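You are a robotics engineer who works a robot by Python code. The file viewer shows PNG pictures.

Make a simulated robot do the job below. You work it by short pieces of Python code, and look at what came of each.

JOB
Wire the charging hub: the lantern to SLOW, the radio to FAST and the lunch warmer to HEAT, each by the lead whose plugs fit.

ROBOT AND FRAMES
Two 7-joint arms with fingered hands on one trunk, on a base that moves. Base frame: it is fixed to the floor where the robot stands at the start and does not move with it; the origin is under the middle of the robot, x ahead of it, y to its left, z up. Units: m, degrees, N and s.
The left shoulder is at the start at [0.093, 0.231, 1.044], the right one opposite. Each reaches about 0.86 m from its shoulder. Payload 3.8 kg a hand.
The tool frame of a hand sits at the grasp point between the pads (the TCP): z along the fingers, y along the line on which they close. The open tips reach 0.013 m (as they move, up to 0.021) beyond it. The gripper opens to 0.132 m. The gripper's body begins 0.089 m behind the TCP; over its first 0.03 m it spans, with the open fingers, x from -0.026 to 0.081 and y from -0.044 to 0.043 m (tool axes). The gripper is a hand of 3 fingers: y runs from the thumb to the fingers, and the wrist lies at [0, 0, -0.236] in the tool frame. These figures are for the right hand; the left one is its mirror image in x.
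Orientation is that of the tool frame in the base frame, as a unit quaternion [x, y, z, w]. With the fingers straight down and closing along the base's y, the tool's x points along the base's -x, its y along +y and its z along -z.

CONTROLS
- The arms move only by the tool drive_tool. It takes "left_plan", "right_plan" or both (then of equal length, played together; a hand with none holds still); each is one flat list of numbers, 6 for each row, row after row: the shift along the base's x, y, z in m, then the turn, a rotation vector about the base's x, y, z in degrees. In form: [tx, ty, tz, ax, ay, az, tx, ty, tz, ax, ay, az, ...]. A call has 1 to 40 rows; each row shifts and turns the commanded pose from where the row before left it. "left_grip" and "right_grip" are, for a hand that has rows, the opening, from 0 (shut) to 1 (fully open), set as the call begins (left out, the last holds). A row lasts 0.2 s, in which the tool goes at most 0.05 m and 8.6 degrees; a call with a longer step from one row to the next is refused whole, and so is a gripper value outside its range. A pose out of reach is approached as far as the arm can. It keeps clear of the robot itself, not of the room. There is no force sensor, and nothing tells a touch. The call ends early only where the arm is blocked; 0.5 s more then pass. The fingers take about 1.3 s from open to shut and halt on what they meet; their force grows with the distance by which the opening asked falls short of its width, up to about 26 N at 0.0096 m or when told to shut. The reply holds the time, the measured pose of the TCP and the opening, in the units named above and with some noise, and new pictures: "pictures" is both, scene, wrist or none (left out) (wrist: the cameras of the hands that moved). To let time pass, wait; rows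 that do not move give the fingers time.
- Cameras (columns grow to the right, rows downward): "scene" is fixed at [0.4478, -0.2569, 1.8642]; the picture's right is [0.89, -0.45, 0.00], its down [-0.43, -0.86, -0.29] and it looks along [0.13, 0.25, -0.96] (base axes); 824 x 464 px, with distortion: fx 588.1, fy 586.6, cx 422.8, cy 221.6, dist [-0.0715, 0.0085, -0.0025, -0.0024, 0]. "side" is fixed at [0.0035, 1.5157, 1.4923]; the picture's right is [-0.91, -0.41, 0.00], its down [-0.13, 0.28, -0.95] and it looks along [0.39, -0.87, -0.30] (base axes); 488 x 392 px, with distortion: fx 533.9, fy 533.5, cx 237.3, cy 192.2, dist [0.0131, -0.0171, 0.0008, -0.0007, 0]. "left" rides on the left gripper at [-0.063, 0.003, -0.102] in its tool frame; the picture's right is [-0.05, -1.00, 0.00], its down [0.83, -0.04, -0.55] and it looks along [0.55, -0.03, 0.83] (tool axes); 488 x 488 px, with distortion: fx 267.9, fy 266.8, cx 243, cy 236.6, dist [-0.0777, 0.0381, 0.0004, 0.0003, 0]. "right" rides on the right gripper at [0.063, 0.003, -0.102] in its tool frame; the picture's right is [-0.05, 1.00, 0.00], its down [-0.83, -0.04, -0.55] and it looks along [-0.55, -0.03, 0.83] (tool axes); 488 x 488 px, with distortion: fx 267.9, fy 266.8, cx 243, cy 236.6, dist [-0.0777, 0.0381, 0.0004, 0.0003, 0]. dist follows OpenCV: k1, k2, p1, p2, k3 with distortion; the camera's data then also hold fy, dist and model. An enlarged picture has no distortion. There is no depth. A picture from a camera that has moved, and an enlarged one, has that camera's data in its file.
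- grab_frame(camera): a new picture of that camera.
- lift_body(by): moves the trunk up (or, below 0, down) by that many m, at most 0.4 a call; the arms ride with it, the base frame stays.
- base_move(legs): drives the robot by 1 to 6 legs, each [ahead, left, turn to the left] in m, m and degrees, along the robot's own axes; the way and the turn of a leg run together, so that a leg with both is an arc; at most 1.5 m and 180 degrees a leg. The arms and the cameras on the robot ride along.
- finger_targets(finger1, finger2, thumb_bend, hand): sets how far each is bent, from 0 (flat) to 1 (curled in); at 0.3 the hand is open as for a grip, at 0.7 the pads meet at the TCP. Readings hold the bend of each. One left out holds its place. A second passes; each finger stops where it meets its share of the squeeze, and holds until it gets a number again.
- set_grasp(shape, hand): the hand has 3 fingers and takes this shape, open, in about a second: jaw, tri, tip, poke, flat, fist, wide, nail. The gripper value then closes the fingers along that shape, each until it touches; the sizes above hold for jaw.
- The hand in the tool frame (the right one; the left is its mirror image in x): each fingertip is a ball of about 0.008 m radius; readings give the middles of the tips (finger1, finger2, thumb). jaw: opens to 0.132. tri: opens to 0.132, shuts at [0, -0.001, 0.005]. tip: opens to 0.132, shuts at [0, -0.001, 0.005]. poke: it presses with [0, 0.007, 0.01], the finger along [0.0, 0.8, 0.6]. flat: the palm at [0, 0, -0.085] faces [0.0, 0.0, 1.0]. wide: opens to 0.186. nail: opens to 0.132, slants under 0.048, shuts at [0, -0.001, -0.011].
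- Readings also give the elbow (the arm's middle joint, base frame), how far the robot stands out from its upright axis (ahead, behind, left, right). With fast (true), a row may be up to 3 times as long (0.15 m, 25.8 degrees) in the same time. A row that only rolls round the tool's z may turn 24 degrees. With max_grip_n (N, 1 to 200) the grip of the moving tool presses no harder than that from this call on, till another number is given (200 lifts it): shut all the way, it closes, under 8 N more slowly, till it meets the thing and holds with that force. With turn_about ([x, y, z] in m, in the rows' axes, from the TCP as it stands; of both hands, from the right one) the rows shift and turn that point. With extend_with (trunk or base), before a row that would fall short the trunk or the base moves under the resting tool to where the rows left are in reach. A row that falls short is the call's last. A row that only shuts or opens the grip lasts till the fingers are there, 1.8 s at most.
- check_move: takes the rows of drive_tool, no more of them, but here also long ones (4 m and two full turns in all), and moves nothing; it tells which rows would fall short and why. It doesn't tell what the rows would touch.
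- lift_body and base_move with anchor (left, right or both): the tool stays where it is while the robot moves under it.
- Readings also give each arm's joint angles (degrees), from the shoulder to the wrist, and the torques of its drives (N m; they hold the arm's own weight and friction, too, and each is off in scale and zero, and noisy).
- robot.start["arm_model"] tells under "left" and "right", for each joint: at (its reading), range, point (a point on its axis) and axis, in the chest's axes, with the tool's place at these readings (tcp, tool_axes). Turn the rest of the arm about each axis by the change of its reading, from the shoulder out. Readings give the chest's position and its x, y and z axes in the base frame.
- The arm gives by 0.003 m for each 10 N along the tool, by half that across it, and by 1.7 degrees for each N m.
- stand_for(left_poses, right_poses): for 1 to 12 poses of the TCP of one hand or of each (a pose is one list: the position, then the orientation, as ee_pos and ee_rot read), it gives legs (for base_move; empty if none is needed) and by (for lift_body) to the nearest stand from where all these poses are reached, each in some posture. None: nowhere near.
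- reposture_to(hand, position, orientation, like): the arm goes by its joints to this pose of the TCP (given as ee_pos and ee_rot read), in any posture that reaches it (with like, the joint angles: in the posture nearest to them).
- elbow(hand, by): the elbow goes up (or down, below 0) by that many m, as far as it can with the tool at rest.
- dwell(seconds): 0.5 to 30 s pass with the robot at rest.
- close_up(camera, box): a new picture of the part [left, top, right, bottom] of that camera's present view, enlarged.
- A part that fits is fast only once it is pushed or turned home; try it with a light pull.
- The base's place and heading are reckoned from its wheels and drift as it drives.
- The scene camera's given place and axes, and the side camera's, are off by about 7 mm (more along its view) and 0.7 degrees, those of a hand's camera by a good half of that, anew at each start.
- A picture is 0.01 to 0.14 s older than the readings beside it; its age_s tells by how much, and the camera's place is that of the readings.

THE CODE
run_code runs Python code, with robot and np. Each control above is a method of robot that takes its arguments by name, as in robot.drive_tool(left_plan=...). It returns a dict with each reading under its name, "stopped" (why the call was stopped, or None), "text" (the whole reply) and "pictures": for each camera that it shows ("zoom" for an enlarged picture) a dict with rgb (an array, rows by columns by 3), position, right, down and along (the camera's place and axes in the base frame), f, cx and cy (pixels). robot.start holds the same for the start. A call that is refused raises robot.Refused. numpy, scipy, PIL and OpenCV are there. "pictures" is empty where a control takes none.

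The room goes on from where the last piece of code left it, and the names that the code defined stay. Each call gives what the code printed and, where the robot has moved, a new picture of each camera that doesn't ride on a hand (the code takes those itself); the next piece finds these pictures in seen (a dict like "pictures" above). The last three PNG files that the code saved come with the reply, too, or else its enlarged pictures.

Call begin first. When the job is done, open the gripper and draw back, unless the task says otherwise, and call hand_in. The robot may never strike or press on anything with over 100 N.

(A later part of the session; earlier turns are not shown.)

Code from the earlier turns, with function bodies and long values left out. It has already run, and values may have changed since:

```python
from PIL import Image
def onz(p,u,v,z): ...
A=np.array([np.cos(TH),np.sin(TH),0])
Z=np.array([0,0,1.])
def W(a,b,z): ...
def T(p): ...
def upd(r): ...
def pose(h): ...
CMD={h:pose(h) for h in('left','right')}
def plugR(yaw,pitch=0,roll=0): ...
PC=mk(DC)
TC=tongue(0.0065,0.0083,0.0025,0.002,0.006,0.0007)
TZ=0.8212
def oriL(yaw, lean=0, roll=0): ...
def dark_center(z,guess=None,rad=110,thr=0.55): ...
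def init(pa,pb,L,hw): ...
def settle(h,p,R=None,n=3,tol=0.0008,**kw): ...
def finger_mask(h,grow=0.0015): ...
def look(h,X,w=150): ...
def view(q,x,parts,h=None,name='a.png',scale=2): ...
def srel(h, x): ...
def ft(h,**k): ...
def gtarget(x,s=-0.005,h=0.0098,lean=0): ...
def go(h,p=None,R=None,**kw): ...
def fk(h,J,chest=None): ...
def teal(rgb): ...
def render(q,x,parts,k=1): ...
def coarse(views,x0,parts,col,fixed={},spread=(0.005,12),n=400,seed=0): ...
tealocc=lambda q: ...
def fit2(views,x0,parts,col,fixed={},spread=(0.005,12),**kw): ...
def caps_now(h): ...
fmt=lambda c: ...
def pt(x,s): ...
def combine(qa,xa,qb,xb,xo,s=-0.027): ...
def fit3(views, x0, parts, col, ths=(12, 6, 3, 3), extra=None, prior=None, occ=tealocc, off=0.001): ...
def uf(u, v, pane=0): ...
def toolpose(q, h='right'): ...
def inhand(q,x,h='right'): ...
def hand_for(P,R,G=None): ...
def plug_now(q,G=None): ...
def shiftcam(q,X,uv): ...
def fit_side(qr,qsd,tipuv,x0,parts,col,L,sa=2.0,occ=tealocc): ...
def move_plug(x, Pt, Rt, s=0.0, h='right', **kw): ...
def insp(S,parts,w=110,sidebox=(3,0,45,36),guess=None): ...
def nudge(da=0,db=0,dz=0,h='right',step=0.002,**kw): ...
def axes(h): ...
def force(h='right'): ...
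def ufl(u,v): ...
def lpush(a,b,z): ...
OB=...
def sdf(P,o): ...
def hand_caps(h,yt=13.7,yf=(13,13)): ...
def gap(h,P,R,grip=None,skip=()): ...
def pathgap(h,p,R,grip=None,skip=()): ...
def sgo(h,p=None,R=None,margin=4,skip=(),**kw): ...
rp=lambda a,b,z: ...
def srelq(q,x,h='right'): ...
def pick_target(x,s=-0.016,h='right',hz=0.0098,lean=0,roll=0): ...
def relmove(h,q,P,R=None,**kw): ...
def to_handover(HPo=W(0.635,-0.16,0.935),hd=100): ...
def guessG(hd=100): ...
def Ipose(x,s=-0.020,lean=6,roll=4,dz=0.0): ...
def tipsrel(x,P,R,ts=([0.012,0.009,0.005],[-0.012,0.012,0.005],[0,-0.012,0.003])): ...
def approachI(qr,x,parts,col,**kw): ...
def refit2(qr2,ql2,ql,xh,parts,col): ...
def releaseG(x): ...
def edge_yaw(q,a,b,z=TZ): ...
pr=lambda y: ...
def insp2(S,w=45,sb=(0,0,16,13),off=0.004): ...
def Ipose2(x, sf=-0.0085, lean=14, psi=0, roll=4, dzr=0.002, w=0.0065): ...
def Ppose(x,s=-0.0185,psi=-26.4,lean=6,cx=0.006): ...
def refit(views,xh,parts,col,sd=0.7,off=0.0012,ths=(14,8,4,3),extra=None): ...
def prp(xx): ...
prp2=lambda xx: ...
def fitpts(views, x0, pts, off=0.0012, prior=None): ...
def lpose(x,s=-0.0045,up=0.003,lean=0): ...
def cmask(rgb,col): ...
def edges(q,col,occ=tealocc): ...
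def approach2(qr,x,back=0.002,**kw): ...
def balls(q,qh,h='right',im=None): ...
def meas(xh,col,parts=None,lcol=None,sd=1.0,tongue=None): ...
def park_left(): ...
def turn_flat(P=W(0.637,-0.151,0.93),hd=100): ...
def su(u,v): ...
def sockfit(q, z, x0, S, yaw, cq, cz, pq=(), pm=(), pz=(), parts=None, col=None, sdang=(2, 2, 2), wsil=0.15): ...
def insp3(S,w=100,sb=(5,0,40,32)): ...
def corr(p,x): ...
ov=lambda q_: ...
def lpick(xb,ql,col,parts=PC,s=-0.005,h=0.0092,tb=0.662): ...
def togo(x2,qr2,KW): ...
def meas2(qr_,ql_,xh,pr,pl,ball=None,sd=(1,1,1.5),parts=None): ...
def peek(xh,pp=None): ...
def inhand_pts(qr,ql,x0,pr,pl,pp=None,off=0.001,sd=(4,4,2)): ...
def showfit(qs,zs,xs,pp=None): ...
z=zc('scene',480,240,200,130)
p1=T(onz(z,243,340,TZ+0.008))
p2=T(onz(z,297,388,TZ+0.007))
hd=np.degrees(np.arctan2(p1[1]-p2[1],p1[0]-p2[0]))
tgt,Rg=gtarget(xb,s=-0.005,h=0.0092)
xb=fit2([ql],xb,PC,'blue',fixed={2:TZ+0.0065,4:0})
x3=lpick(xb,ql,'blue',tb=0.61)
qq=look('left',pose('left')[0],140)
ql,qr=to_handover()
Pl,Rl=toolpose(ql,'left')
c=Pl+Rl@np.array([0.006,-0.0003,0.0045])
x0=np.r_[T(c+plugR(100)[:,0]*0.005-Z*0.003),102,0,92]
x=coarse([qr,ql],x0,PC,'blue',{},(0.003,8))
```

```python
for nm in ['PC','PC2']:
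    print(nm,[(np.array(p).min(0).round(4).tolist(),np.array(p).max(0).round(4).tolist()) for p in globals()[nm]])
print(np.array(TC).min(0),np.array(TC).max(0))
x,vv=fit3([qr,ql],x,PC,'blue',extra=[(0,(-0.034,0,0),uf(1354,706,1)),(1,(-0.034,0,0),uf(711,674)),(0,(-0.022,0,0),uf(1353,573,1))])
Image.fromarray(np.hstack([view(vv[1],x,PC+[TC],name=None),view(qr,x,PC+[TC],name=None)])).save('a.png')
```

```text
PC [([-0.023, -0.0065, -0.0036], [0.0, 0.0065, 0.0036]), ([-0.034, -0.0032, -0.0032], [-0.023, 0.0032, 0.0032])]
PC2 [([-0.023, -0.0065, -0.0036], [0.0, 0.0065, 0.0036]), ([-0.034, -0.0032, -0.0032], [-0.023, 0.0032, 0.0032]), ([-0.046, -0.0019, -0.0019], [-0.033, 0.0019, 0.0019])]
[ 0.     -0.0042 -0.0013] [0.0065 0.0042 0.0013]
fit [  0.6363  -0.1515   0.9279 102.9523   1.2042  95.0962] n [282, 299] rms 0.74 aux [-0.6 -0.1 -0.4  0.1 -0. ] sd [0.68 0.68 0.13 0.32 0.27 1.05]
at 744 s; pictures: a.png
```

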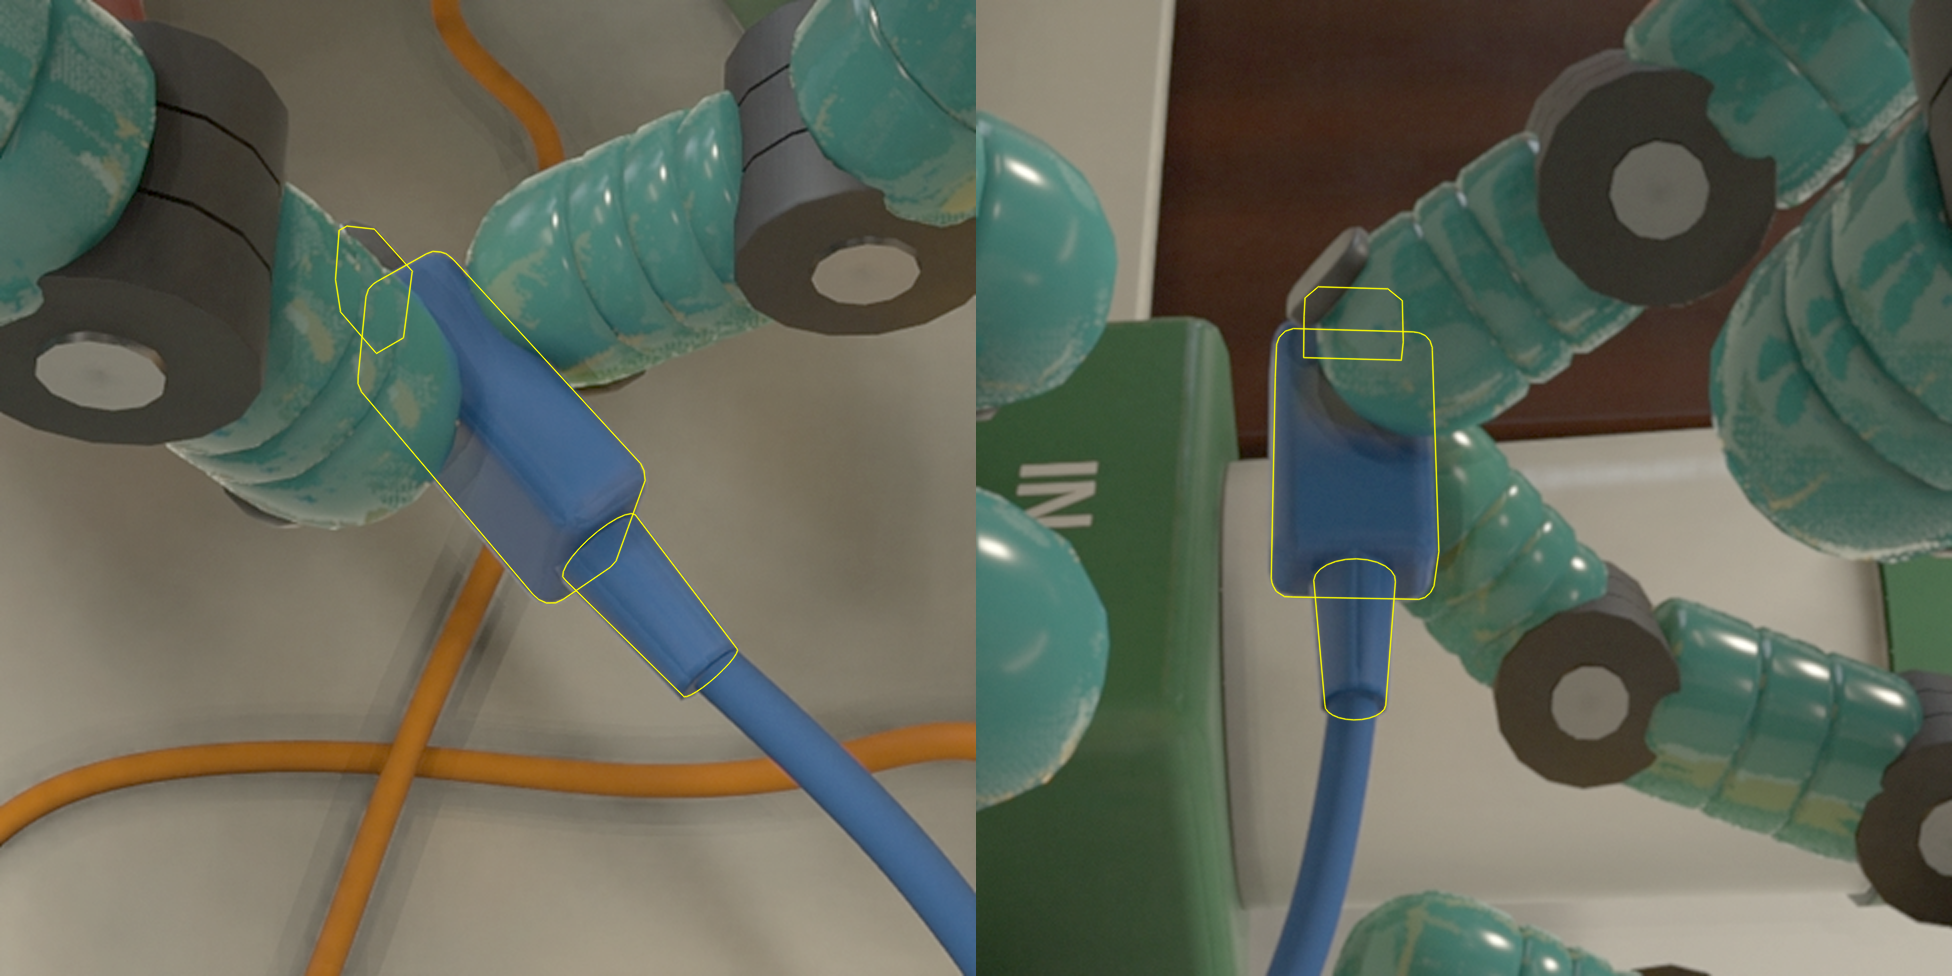

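```python
KW=dict(sf=-0.009,psi=1,lean=7,roll=3,dzr=0.0006)
ql2,qr2=approach2(qr,x,back=0.001,**KW)
go('right',grip=0.16); upd(robot.dwell(seconds=0.5))
qr,ql=peek(x)
```

```text
right T [ 0.6368 -0.1756  0.9287] err mm [ 2.  -1.7  1. ] rot err [-0.2 -0.5 -0.3] open 0.0316 J [56.4, 56.1, -49.3, 131.3, -10.9, -45.0, -108.7] elbow [ 0.255 -0.508  0.931] stopped None
right T [ 0.6368 -0.1756  0.9287] err mm [ 2.  -1.7  1. ] rot err [-0.1 -0.4 -0.1] open 0.0226 J [56.4, 56.1, -49.3, 131.3, -10.9, -45.0, -108.7] elbow [ 0.255 -0.508  0.931] stopped None
[[-33.0, -18.2, 1.0], [-9.5, -19.4, -2.3], [-20.7, 19.5, -0.1]]
at 750 s; pictures: scene, side, a.png
```

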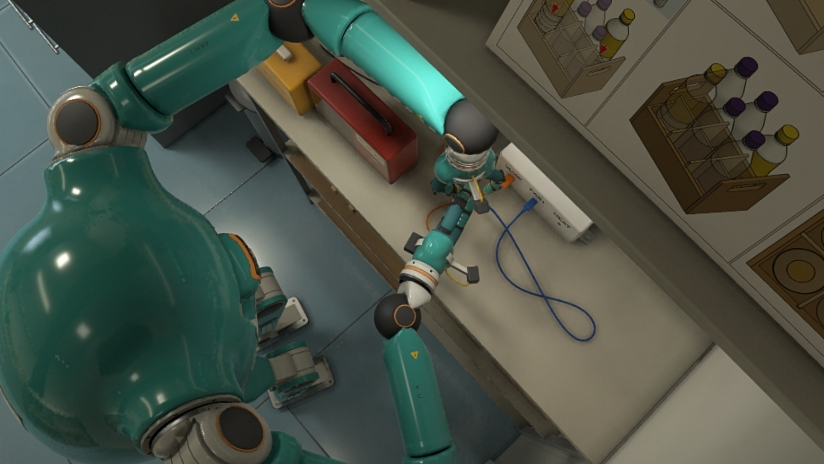

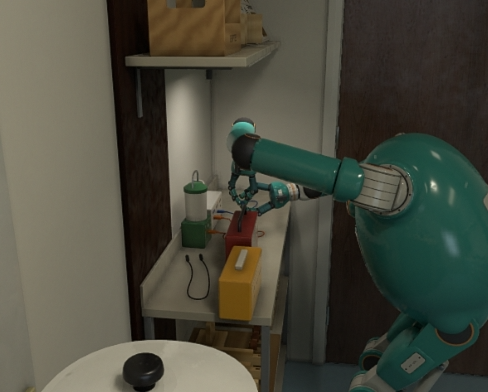

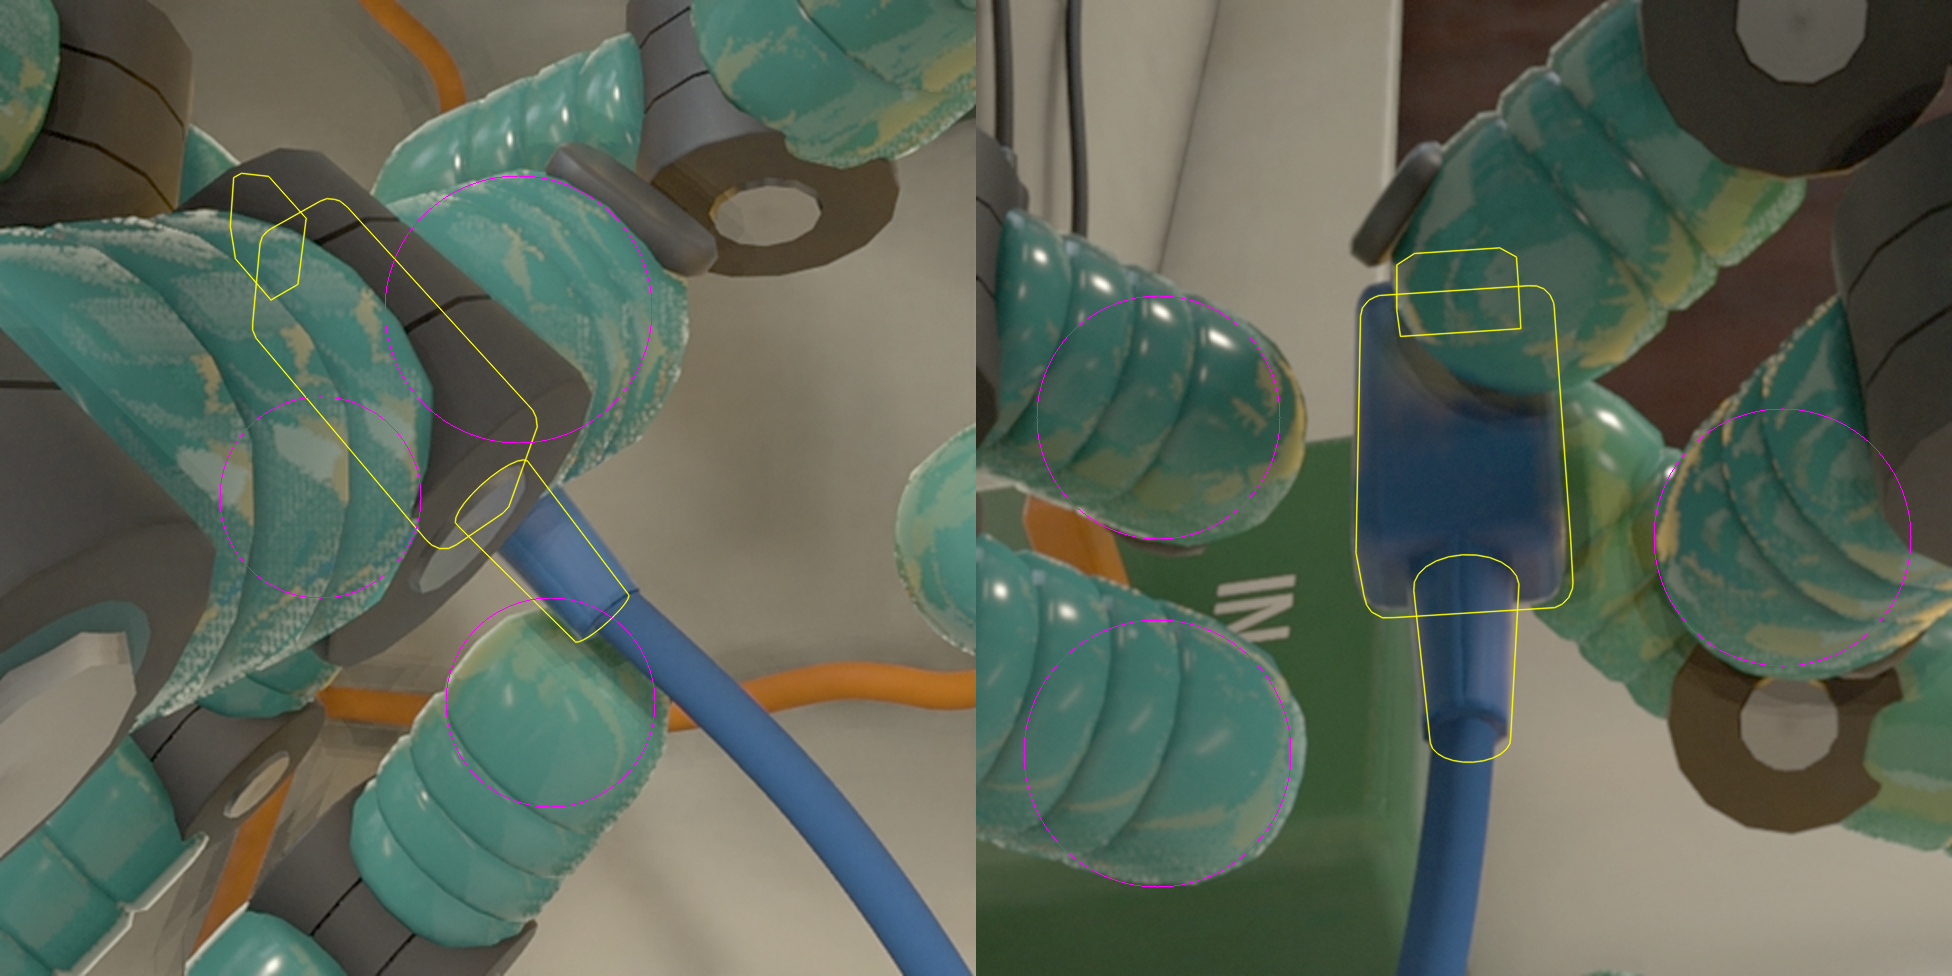

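```python
pr=[((-34,0,0),(1465,733)),((None,0,0),(1463,580)),((None,0,0),(1456,330))]
pl=[((-34,0,0),(608,614)),((None,0,0),(530,515))]
x2=meas2(qr,ql,x,pr,pl); togo(x2,qr,KW)
x2b=meas2(qr,ql,x,pr,pl,ball=(555,716)); togo(x2b,qr,KW)
```

```text
fitpts [  0.6368  -0.1507   0.9277 102.5087   1.2614  95.0962] res [-0.2 -0.5  0.2 -0.  -0.1  0.  -0.1  0.8  0.7 -0.6 -1.1  0.6 -0.  -0.4  0.1  0. ] aux [ -0.5   0.3  -0.  -22.7  -1.  -25.8] sd [0.7 0.5 0.3 0.9 0.5 1.5]
[[-33.6, -18.0, 0.6], [-10.2, -19.2, -2.9], [-21.3, 19.7, -0.6]]
to go [1.4 0.1 0.2] [ 0.3 -0.5 -0.1]
fitpts [  0.6373  -0.1501   0.9276 102.5347   1.2721  95.0962] res [-0.1 -0.3  0.2 -0.  -0.1  0.  -0.4  0.6  0.6 -0.6 -0.5  0.3 -0.  -0.4  0.1  0. ] aux [ -0.2   0.1  -0.  -22.7  -0.8 -25.7] sd [0.7 0.5 0.3 0.9 0.5 1.5]
[[-34.2, -17.9, -0.1], [-10.7, -19.1, -3.6], [-21.9, 19.8, -1.2]]
to go [1.9 0.  0.8] [ 0.3 -0.4 -0.1]
at 750 s; pictures: a.png
```

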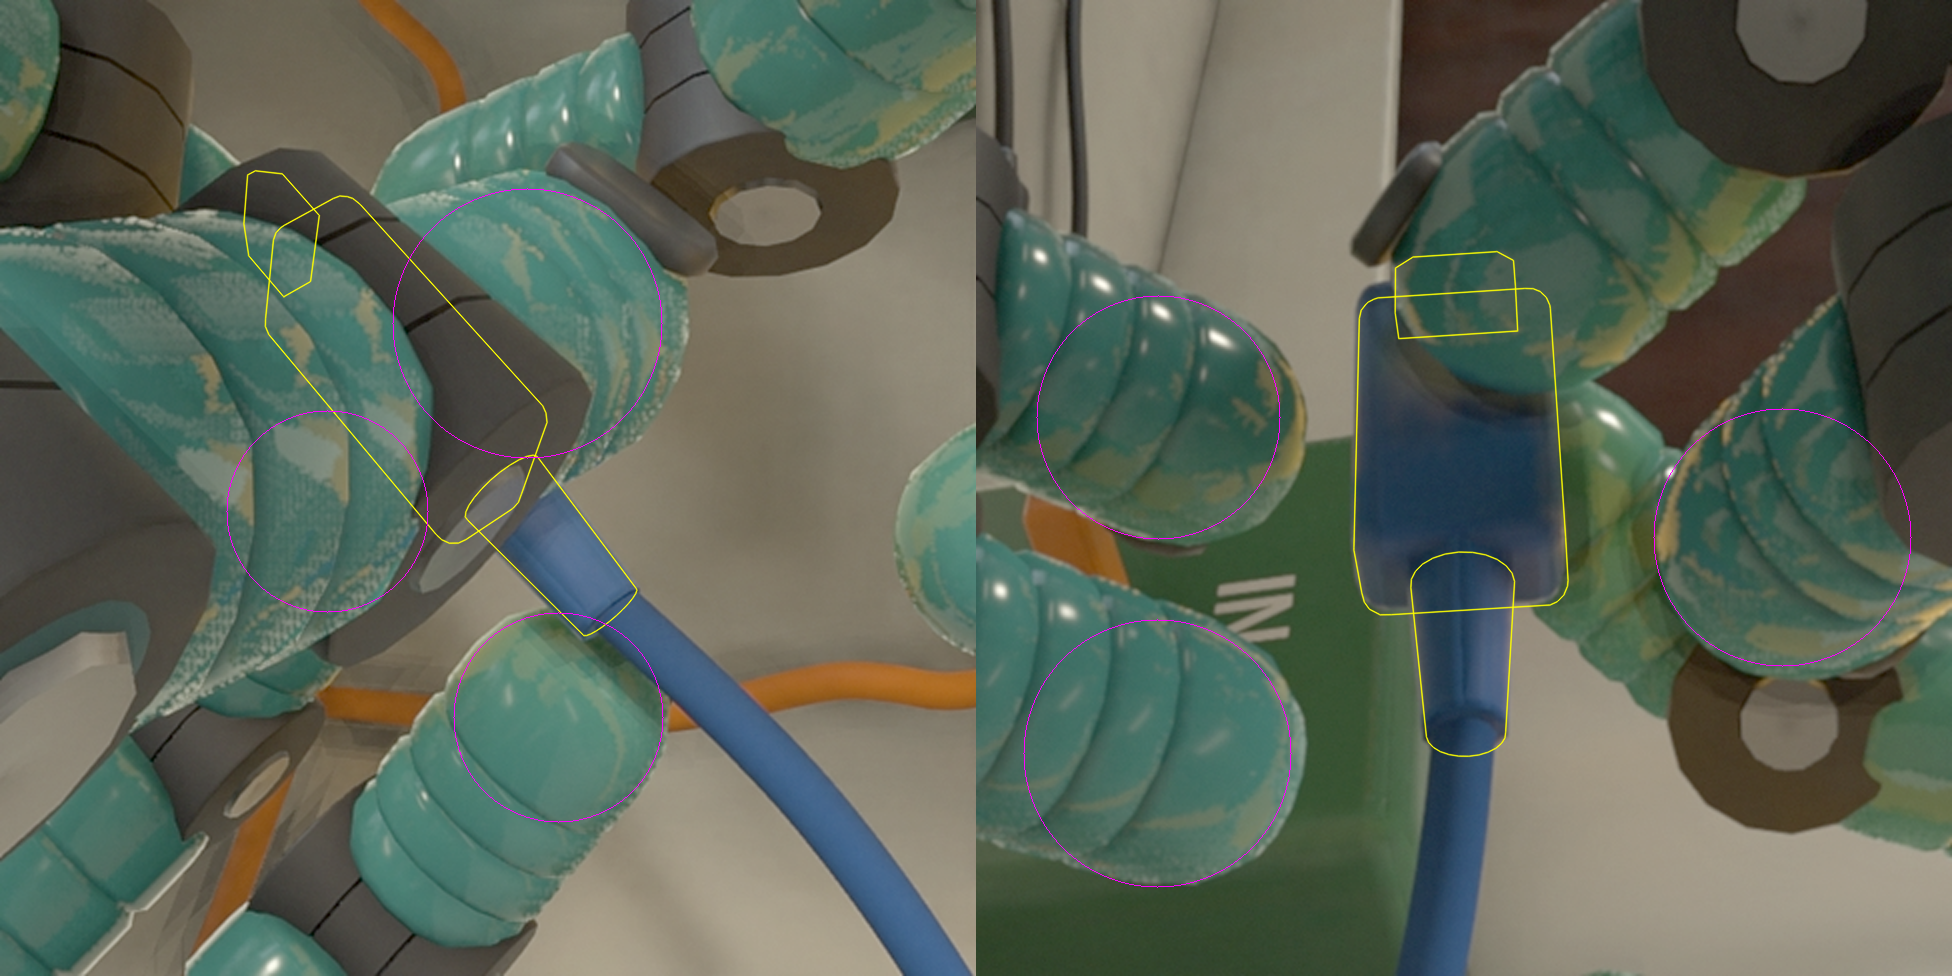

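```python
Rp=plugR(*x2b[3:6])
go('right',CMD['right'][0]+Rp@np.array([1.6,0,0.5])/1000,step=0.002); upd(robot.dwell(seconds=0.5))
x=(x2+x2b)/2
qr,ql=peek(x)
```

```text
right T [ 0.6364 -0.1734  0.9275] err mm [ 1.5 -1.2 -0.2] rot err [-0.1 -0.4 -0.1] open 0.0225 J [56.5, 55.9, -49.4, 131.3, -11.0, -45.2, -108.7] elbow [ 0.256 -0.509  0.932] stopped None
[[-32.8, -18.6, 0.3], [-9.3, -19.8, -3.2], [-20.5, 19.1, -0.9]]
at 751 s; pictures: scene, side, a.png
```

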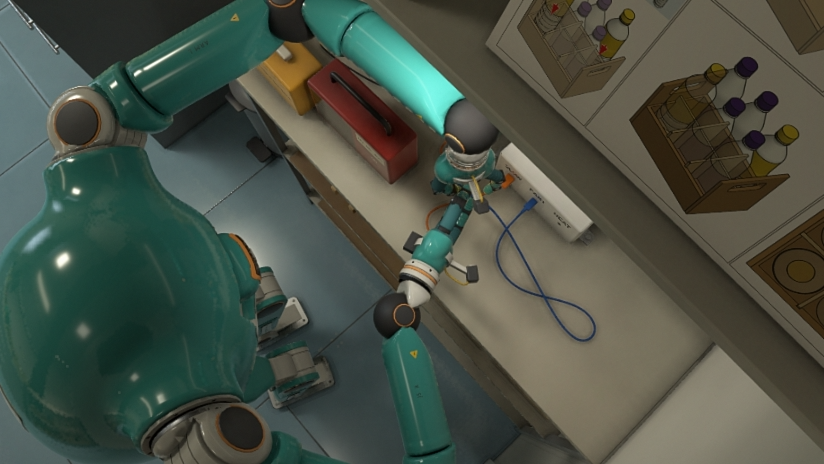

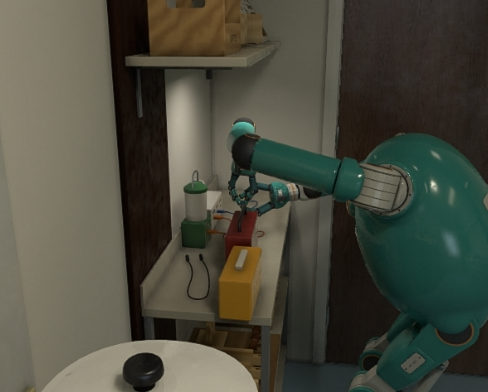

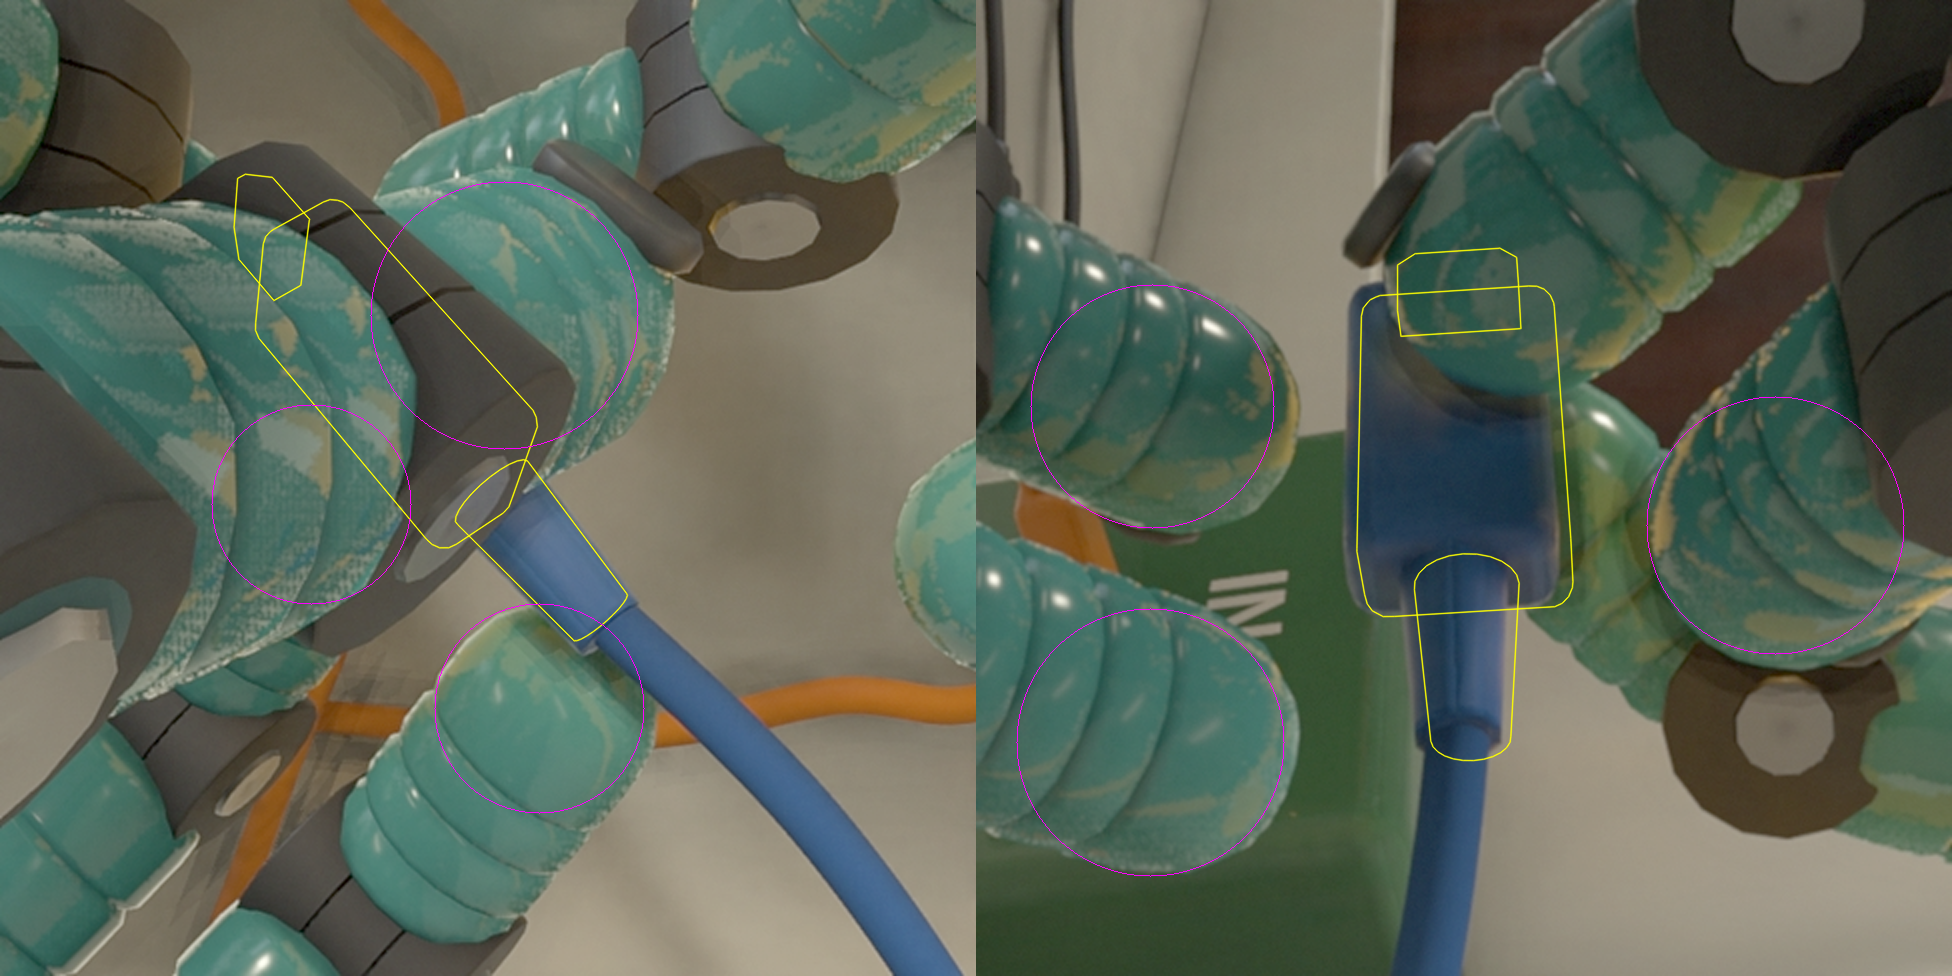

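```python
pr=[((-34,0,0),(1458,741)),((None,0,0),(1455,584)),((None,0,0),(1448,335))]
pl=[((-34,0,0),(607,628)),((None,0,0),(520,518))]
x2=meas2(qr,ql,x,pr,pl); togo(x2,qr,KW)
x2b=meas2(qr,ql,x,pr,pl,ball=(545,715)); togo(x2b,qr,KW)
```

```text
fitpts [  0.6373  -0.1505   0.9268 102.0992   1.154   95.0962] res [-0.  -0.4  0.1 -0.  -0.2  0.  -0.1  0.7  0.6 -0.5 -0.8  0.5 -0.  -0.4 -0.1  0. ] aux [ -0.4   0.2  -0.  -22.5  -0.9 -24.8] sd [0.7 0.5 0.3 0.9 0.5 1.5]
[[-32.5, -17.9, 0.2], [-9.1, -19.0, -3.4], [-20.3, 19.8, -1.0]]
to go [ 0.4 -0.   0.6] [ 0.3 -0.8 -0.1]
fitpts [  0.6375  -0.1502   0.9268 102.1364   1.1638  95.0962] res [-0.  -0.1  0.1 -0.  -0.2  0.  -0.4  0.5  0.6 -0.5 -0.3  0.1 -0.  -0.4 -0.1  0. ] aux [ -0.1   0.1  -0.  -22.5  -1.  -24.7] sd [0.7 0.5 0.3 0.9 0.5 1.5]
[[-32.8, -17.9, -0.0], [-9.4, -19.0, -3.7], [-20.5, 19.9, -1.3]]
to go [ 0.6 -0.   0.8] [ 0.3 -0.7 -0.1]
at 751 s; pictures: a.png
```

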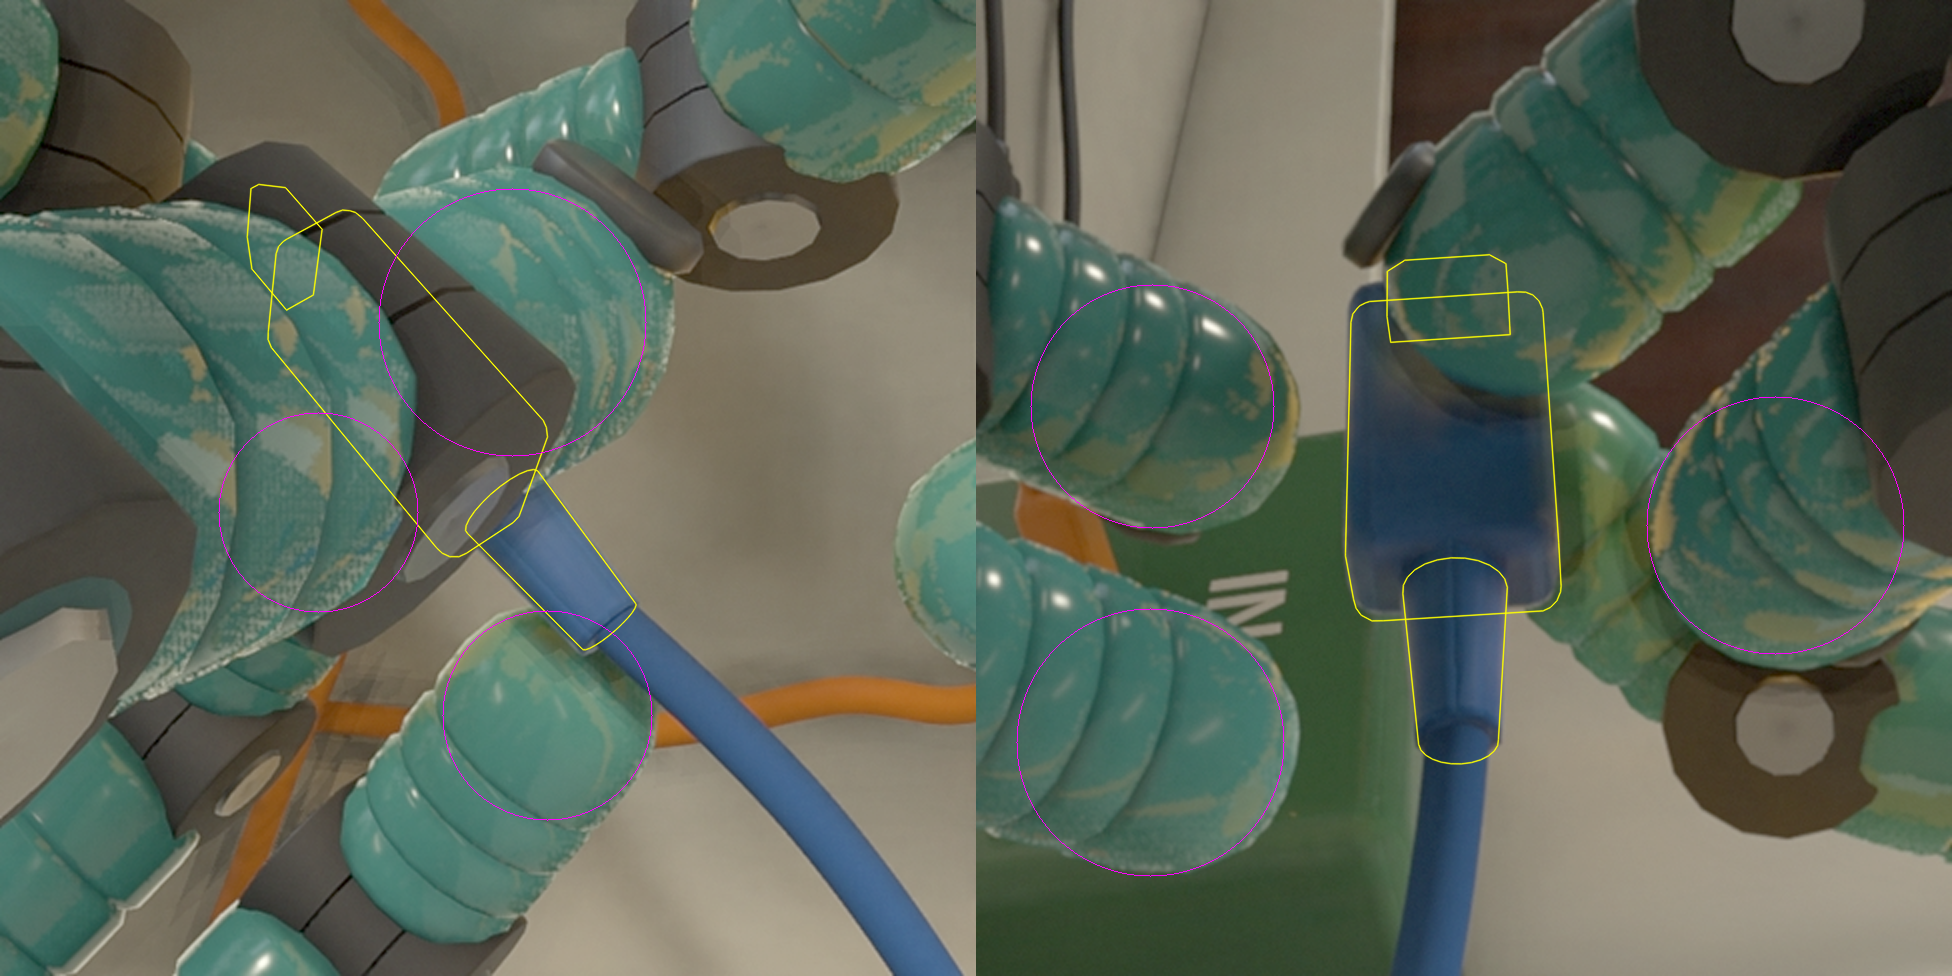

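```python
x=(x2+x2b)/2; Rp=plugR(*x[3:6])
go('right',CMD['right'][0]+Rp@np.array([0.3,0,0.6])/1000,step=0.002,quiet=True); upd(robot.dwell(seconds=0.5))
q_=look('right',pt(x,-0.015),130); print(srelq(q_,x).round(1).tolist())
go('right',grip=0,max_grip_n=12); upd(robot.dwell(seconds=0.5))
qr,ql=peek(x)
```

```text
[[-32.7, -17.9, 0.1], [-9.3, -19.0, -3.5], [-20.4, 19.9, -1.1]]
right T [ 0.6367 -0.173   0.9274] err mm [ 1.3 -1.2 -0.3] rot err [-0.1 -0.4 -0.1] open 0.007 J [56.5, 55.8, -49.5, 131.2, -11.0, -45.2, -108.8] elbow [ 0.258 -0.505  0.93 ] stopped None
[[-33.5, -8.8, 0.3], [-9.3, -13.3, -2.6], [-21.0, 12.0, -0.5]]
at 754 s; pictures: scene, side, a.png
```

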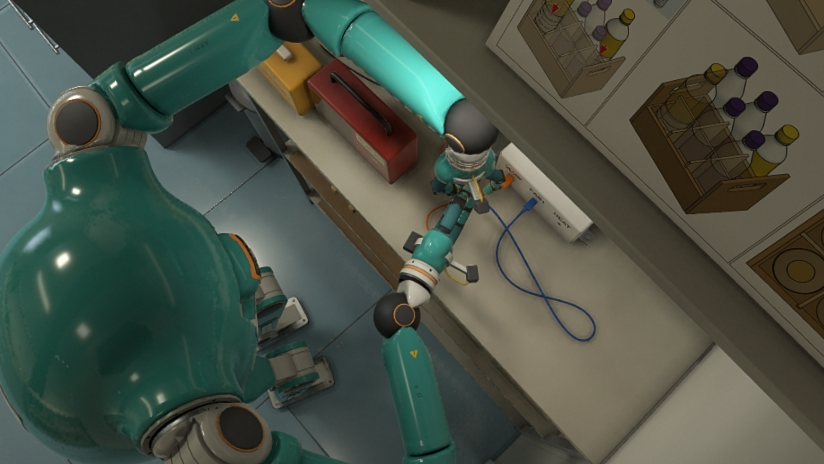

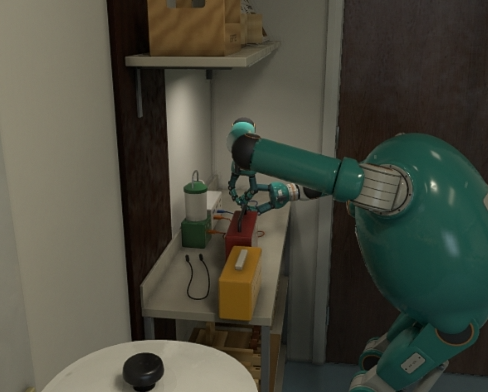

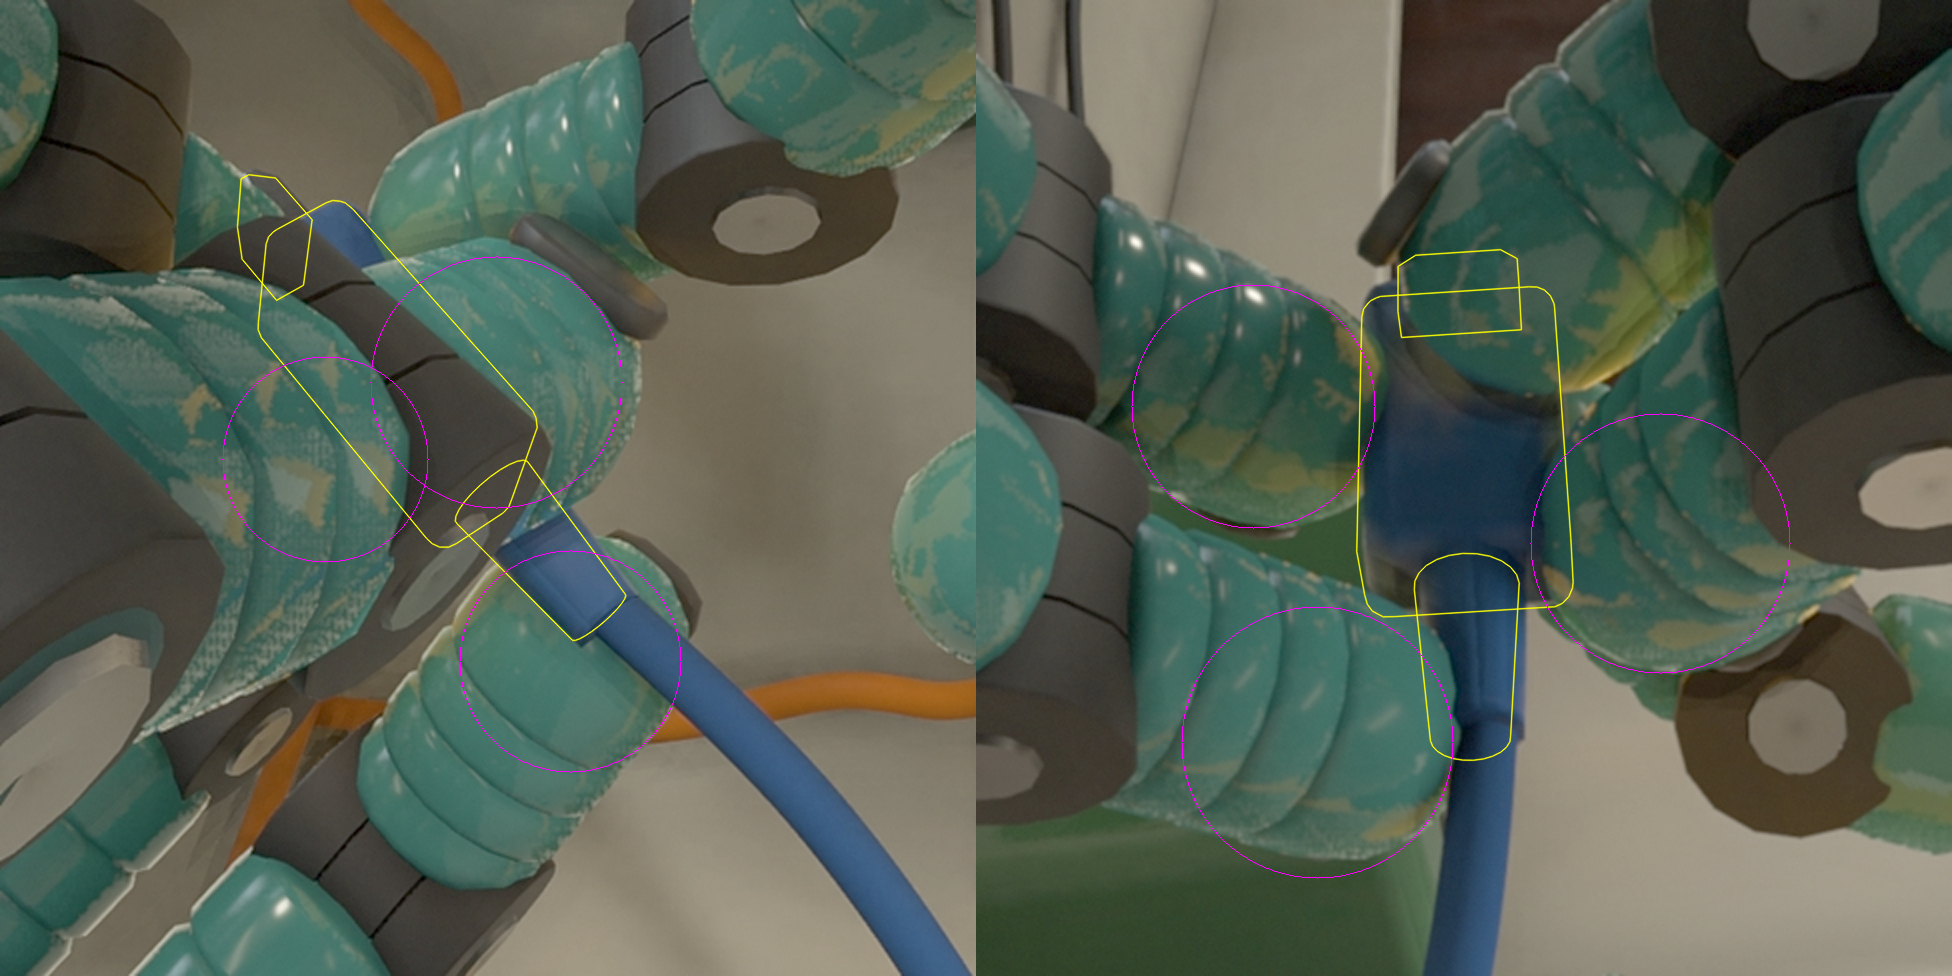

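```python
ql,qr=releaseG(x)
Image.fromarray(np.hstack([view(ql,x,PC+[TC],name=None),view(qr,x,PC+[TC],name=None)])).save('b.png')
Image.fromarray(np.hstack([view(ql,None,None,name=None),view(qr,None,None,name=None)])).save('a.png')
```

```text
left tips [[-0.0116, 0.0462, 0.0051], [0.0113, 0.0213, 0.005], [0.0003, -0.0249, 0.0039]] bend [0.47, 0.62, 0.61] 0.0568
[[0.0125, 0.0088, 0.0047], [-0.0119, 0.0129, 0.0053], [0.0004, -0.0122, 0.0046]]
[[(2.1, 'f20', 'th0')], [(1.3, 'f20', 'th0')], [(1.8, 'f20', 'th0')], [(6.4, 'f20', 'th0')], [(13.8, 'f20', 'th0')]]
at 760 s; pictures: scene, side, b.png, a.png
```

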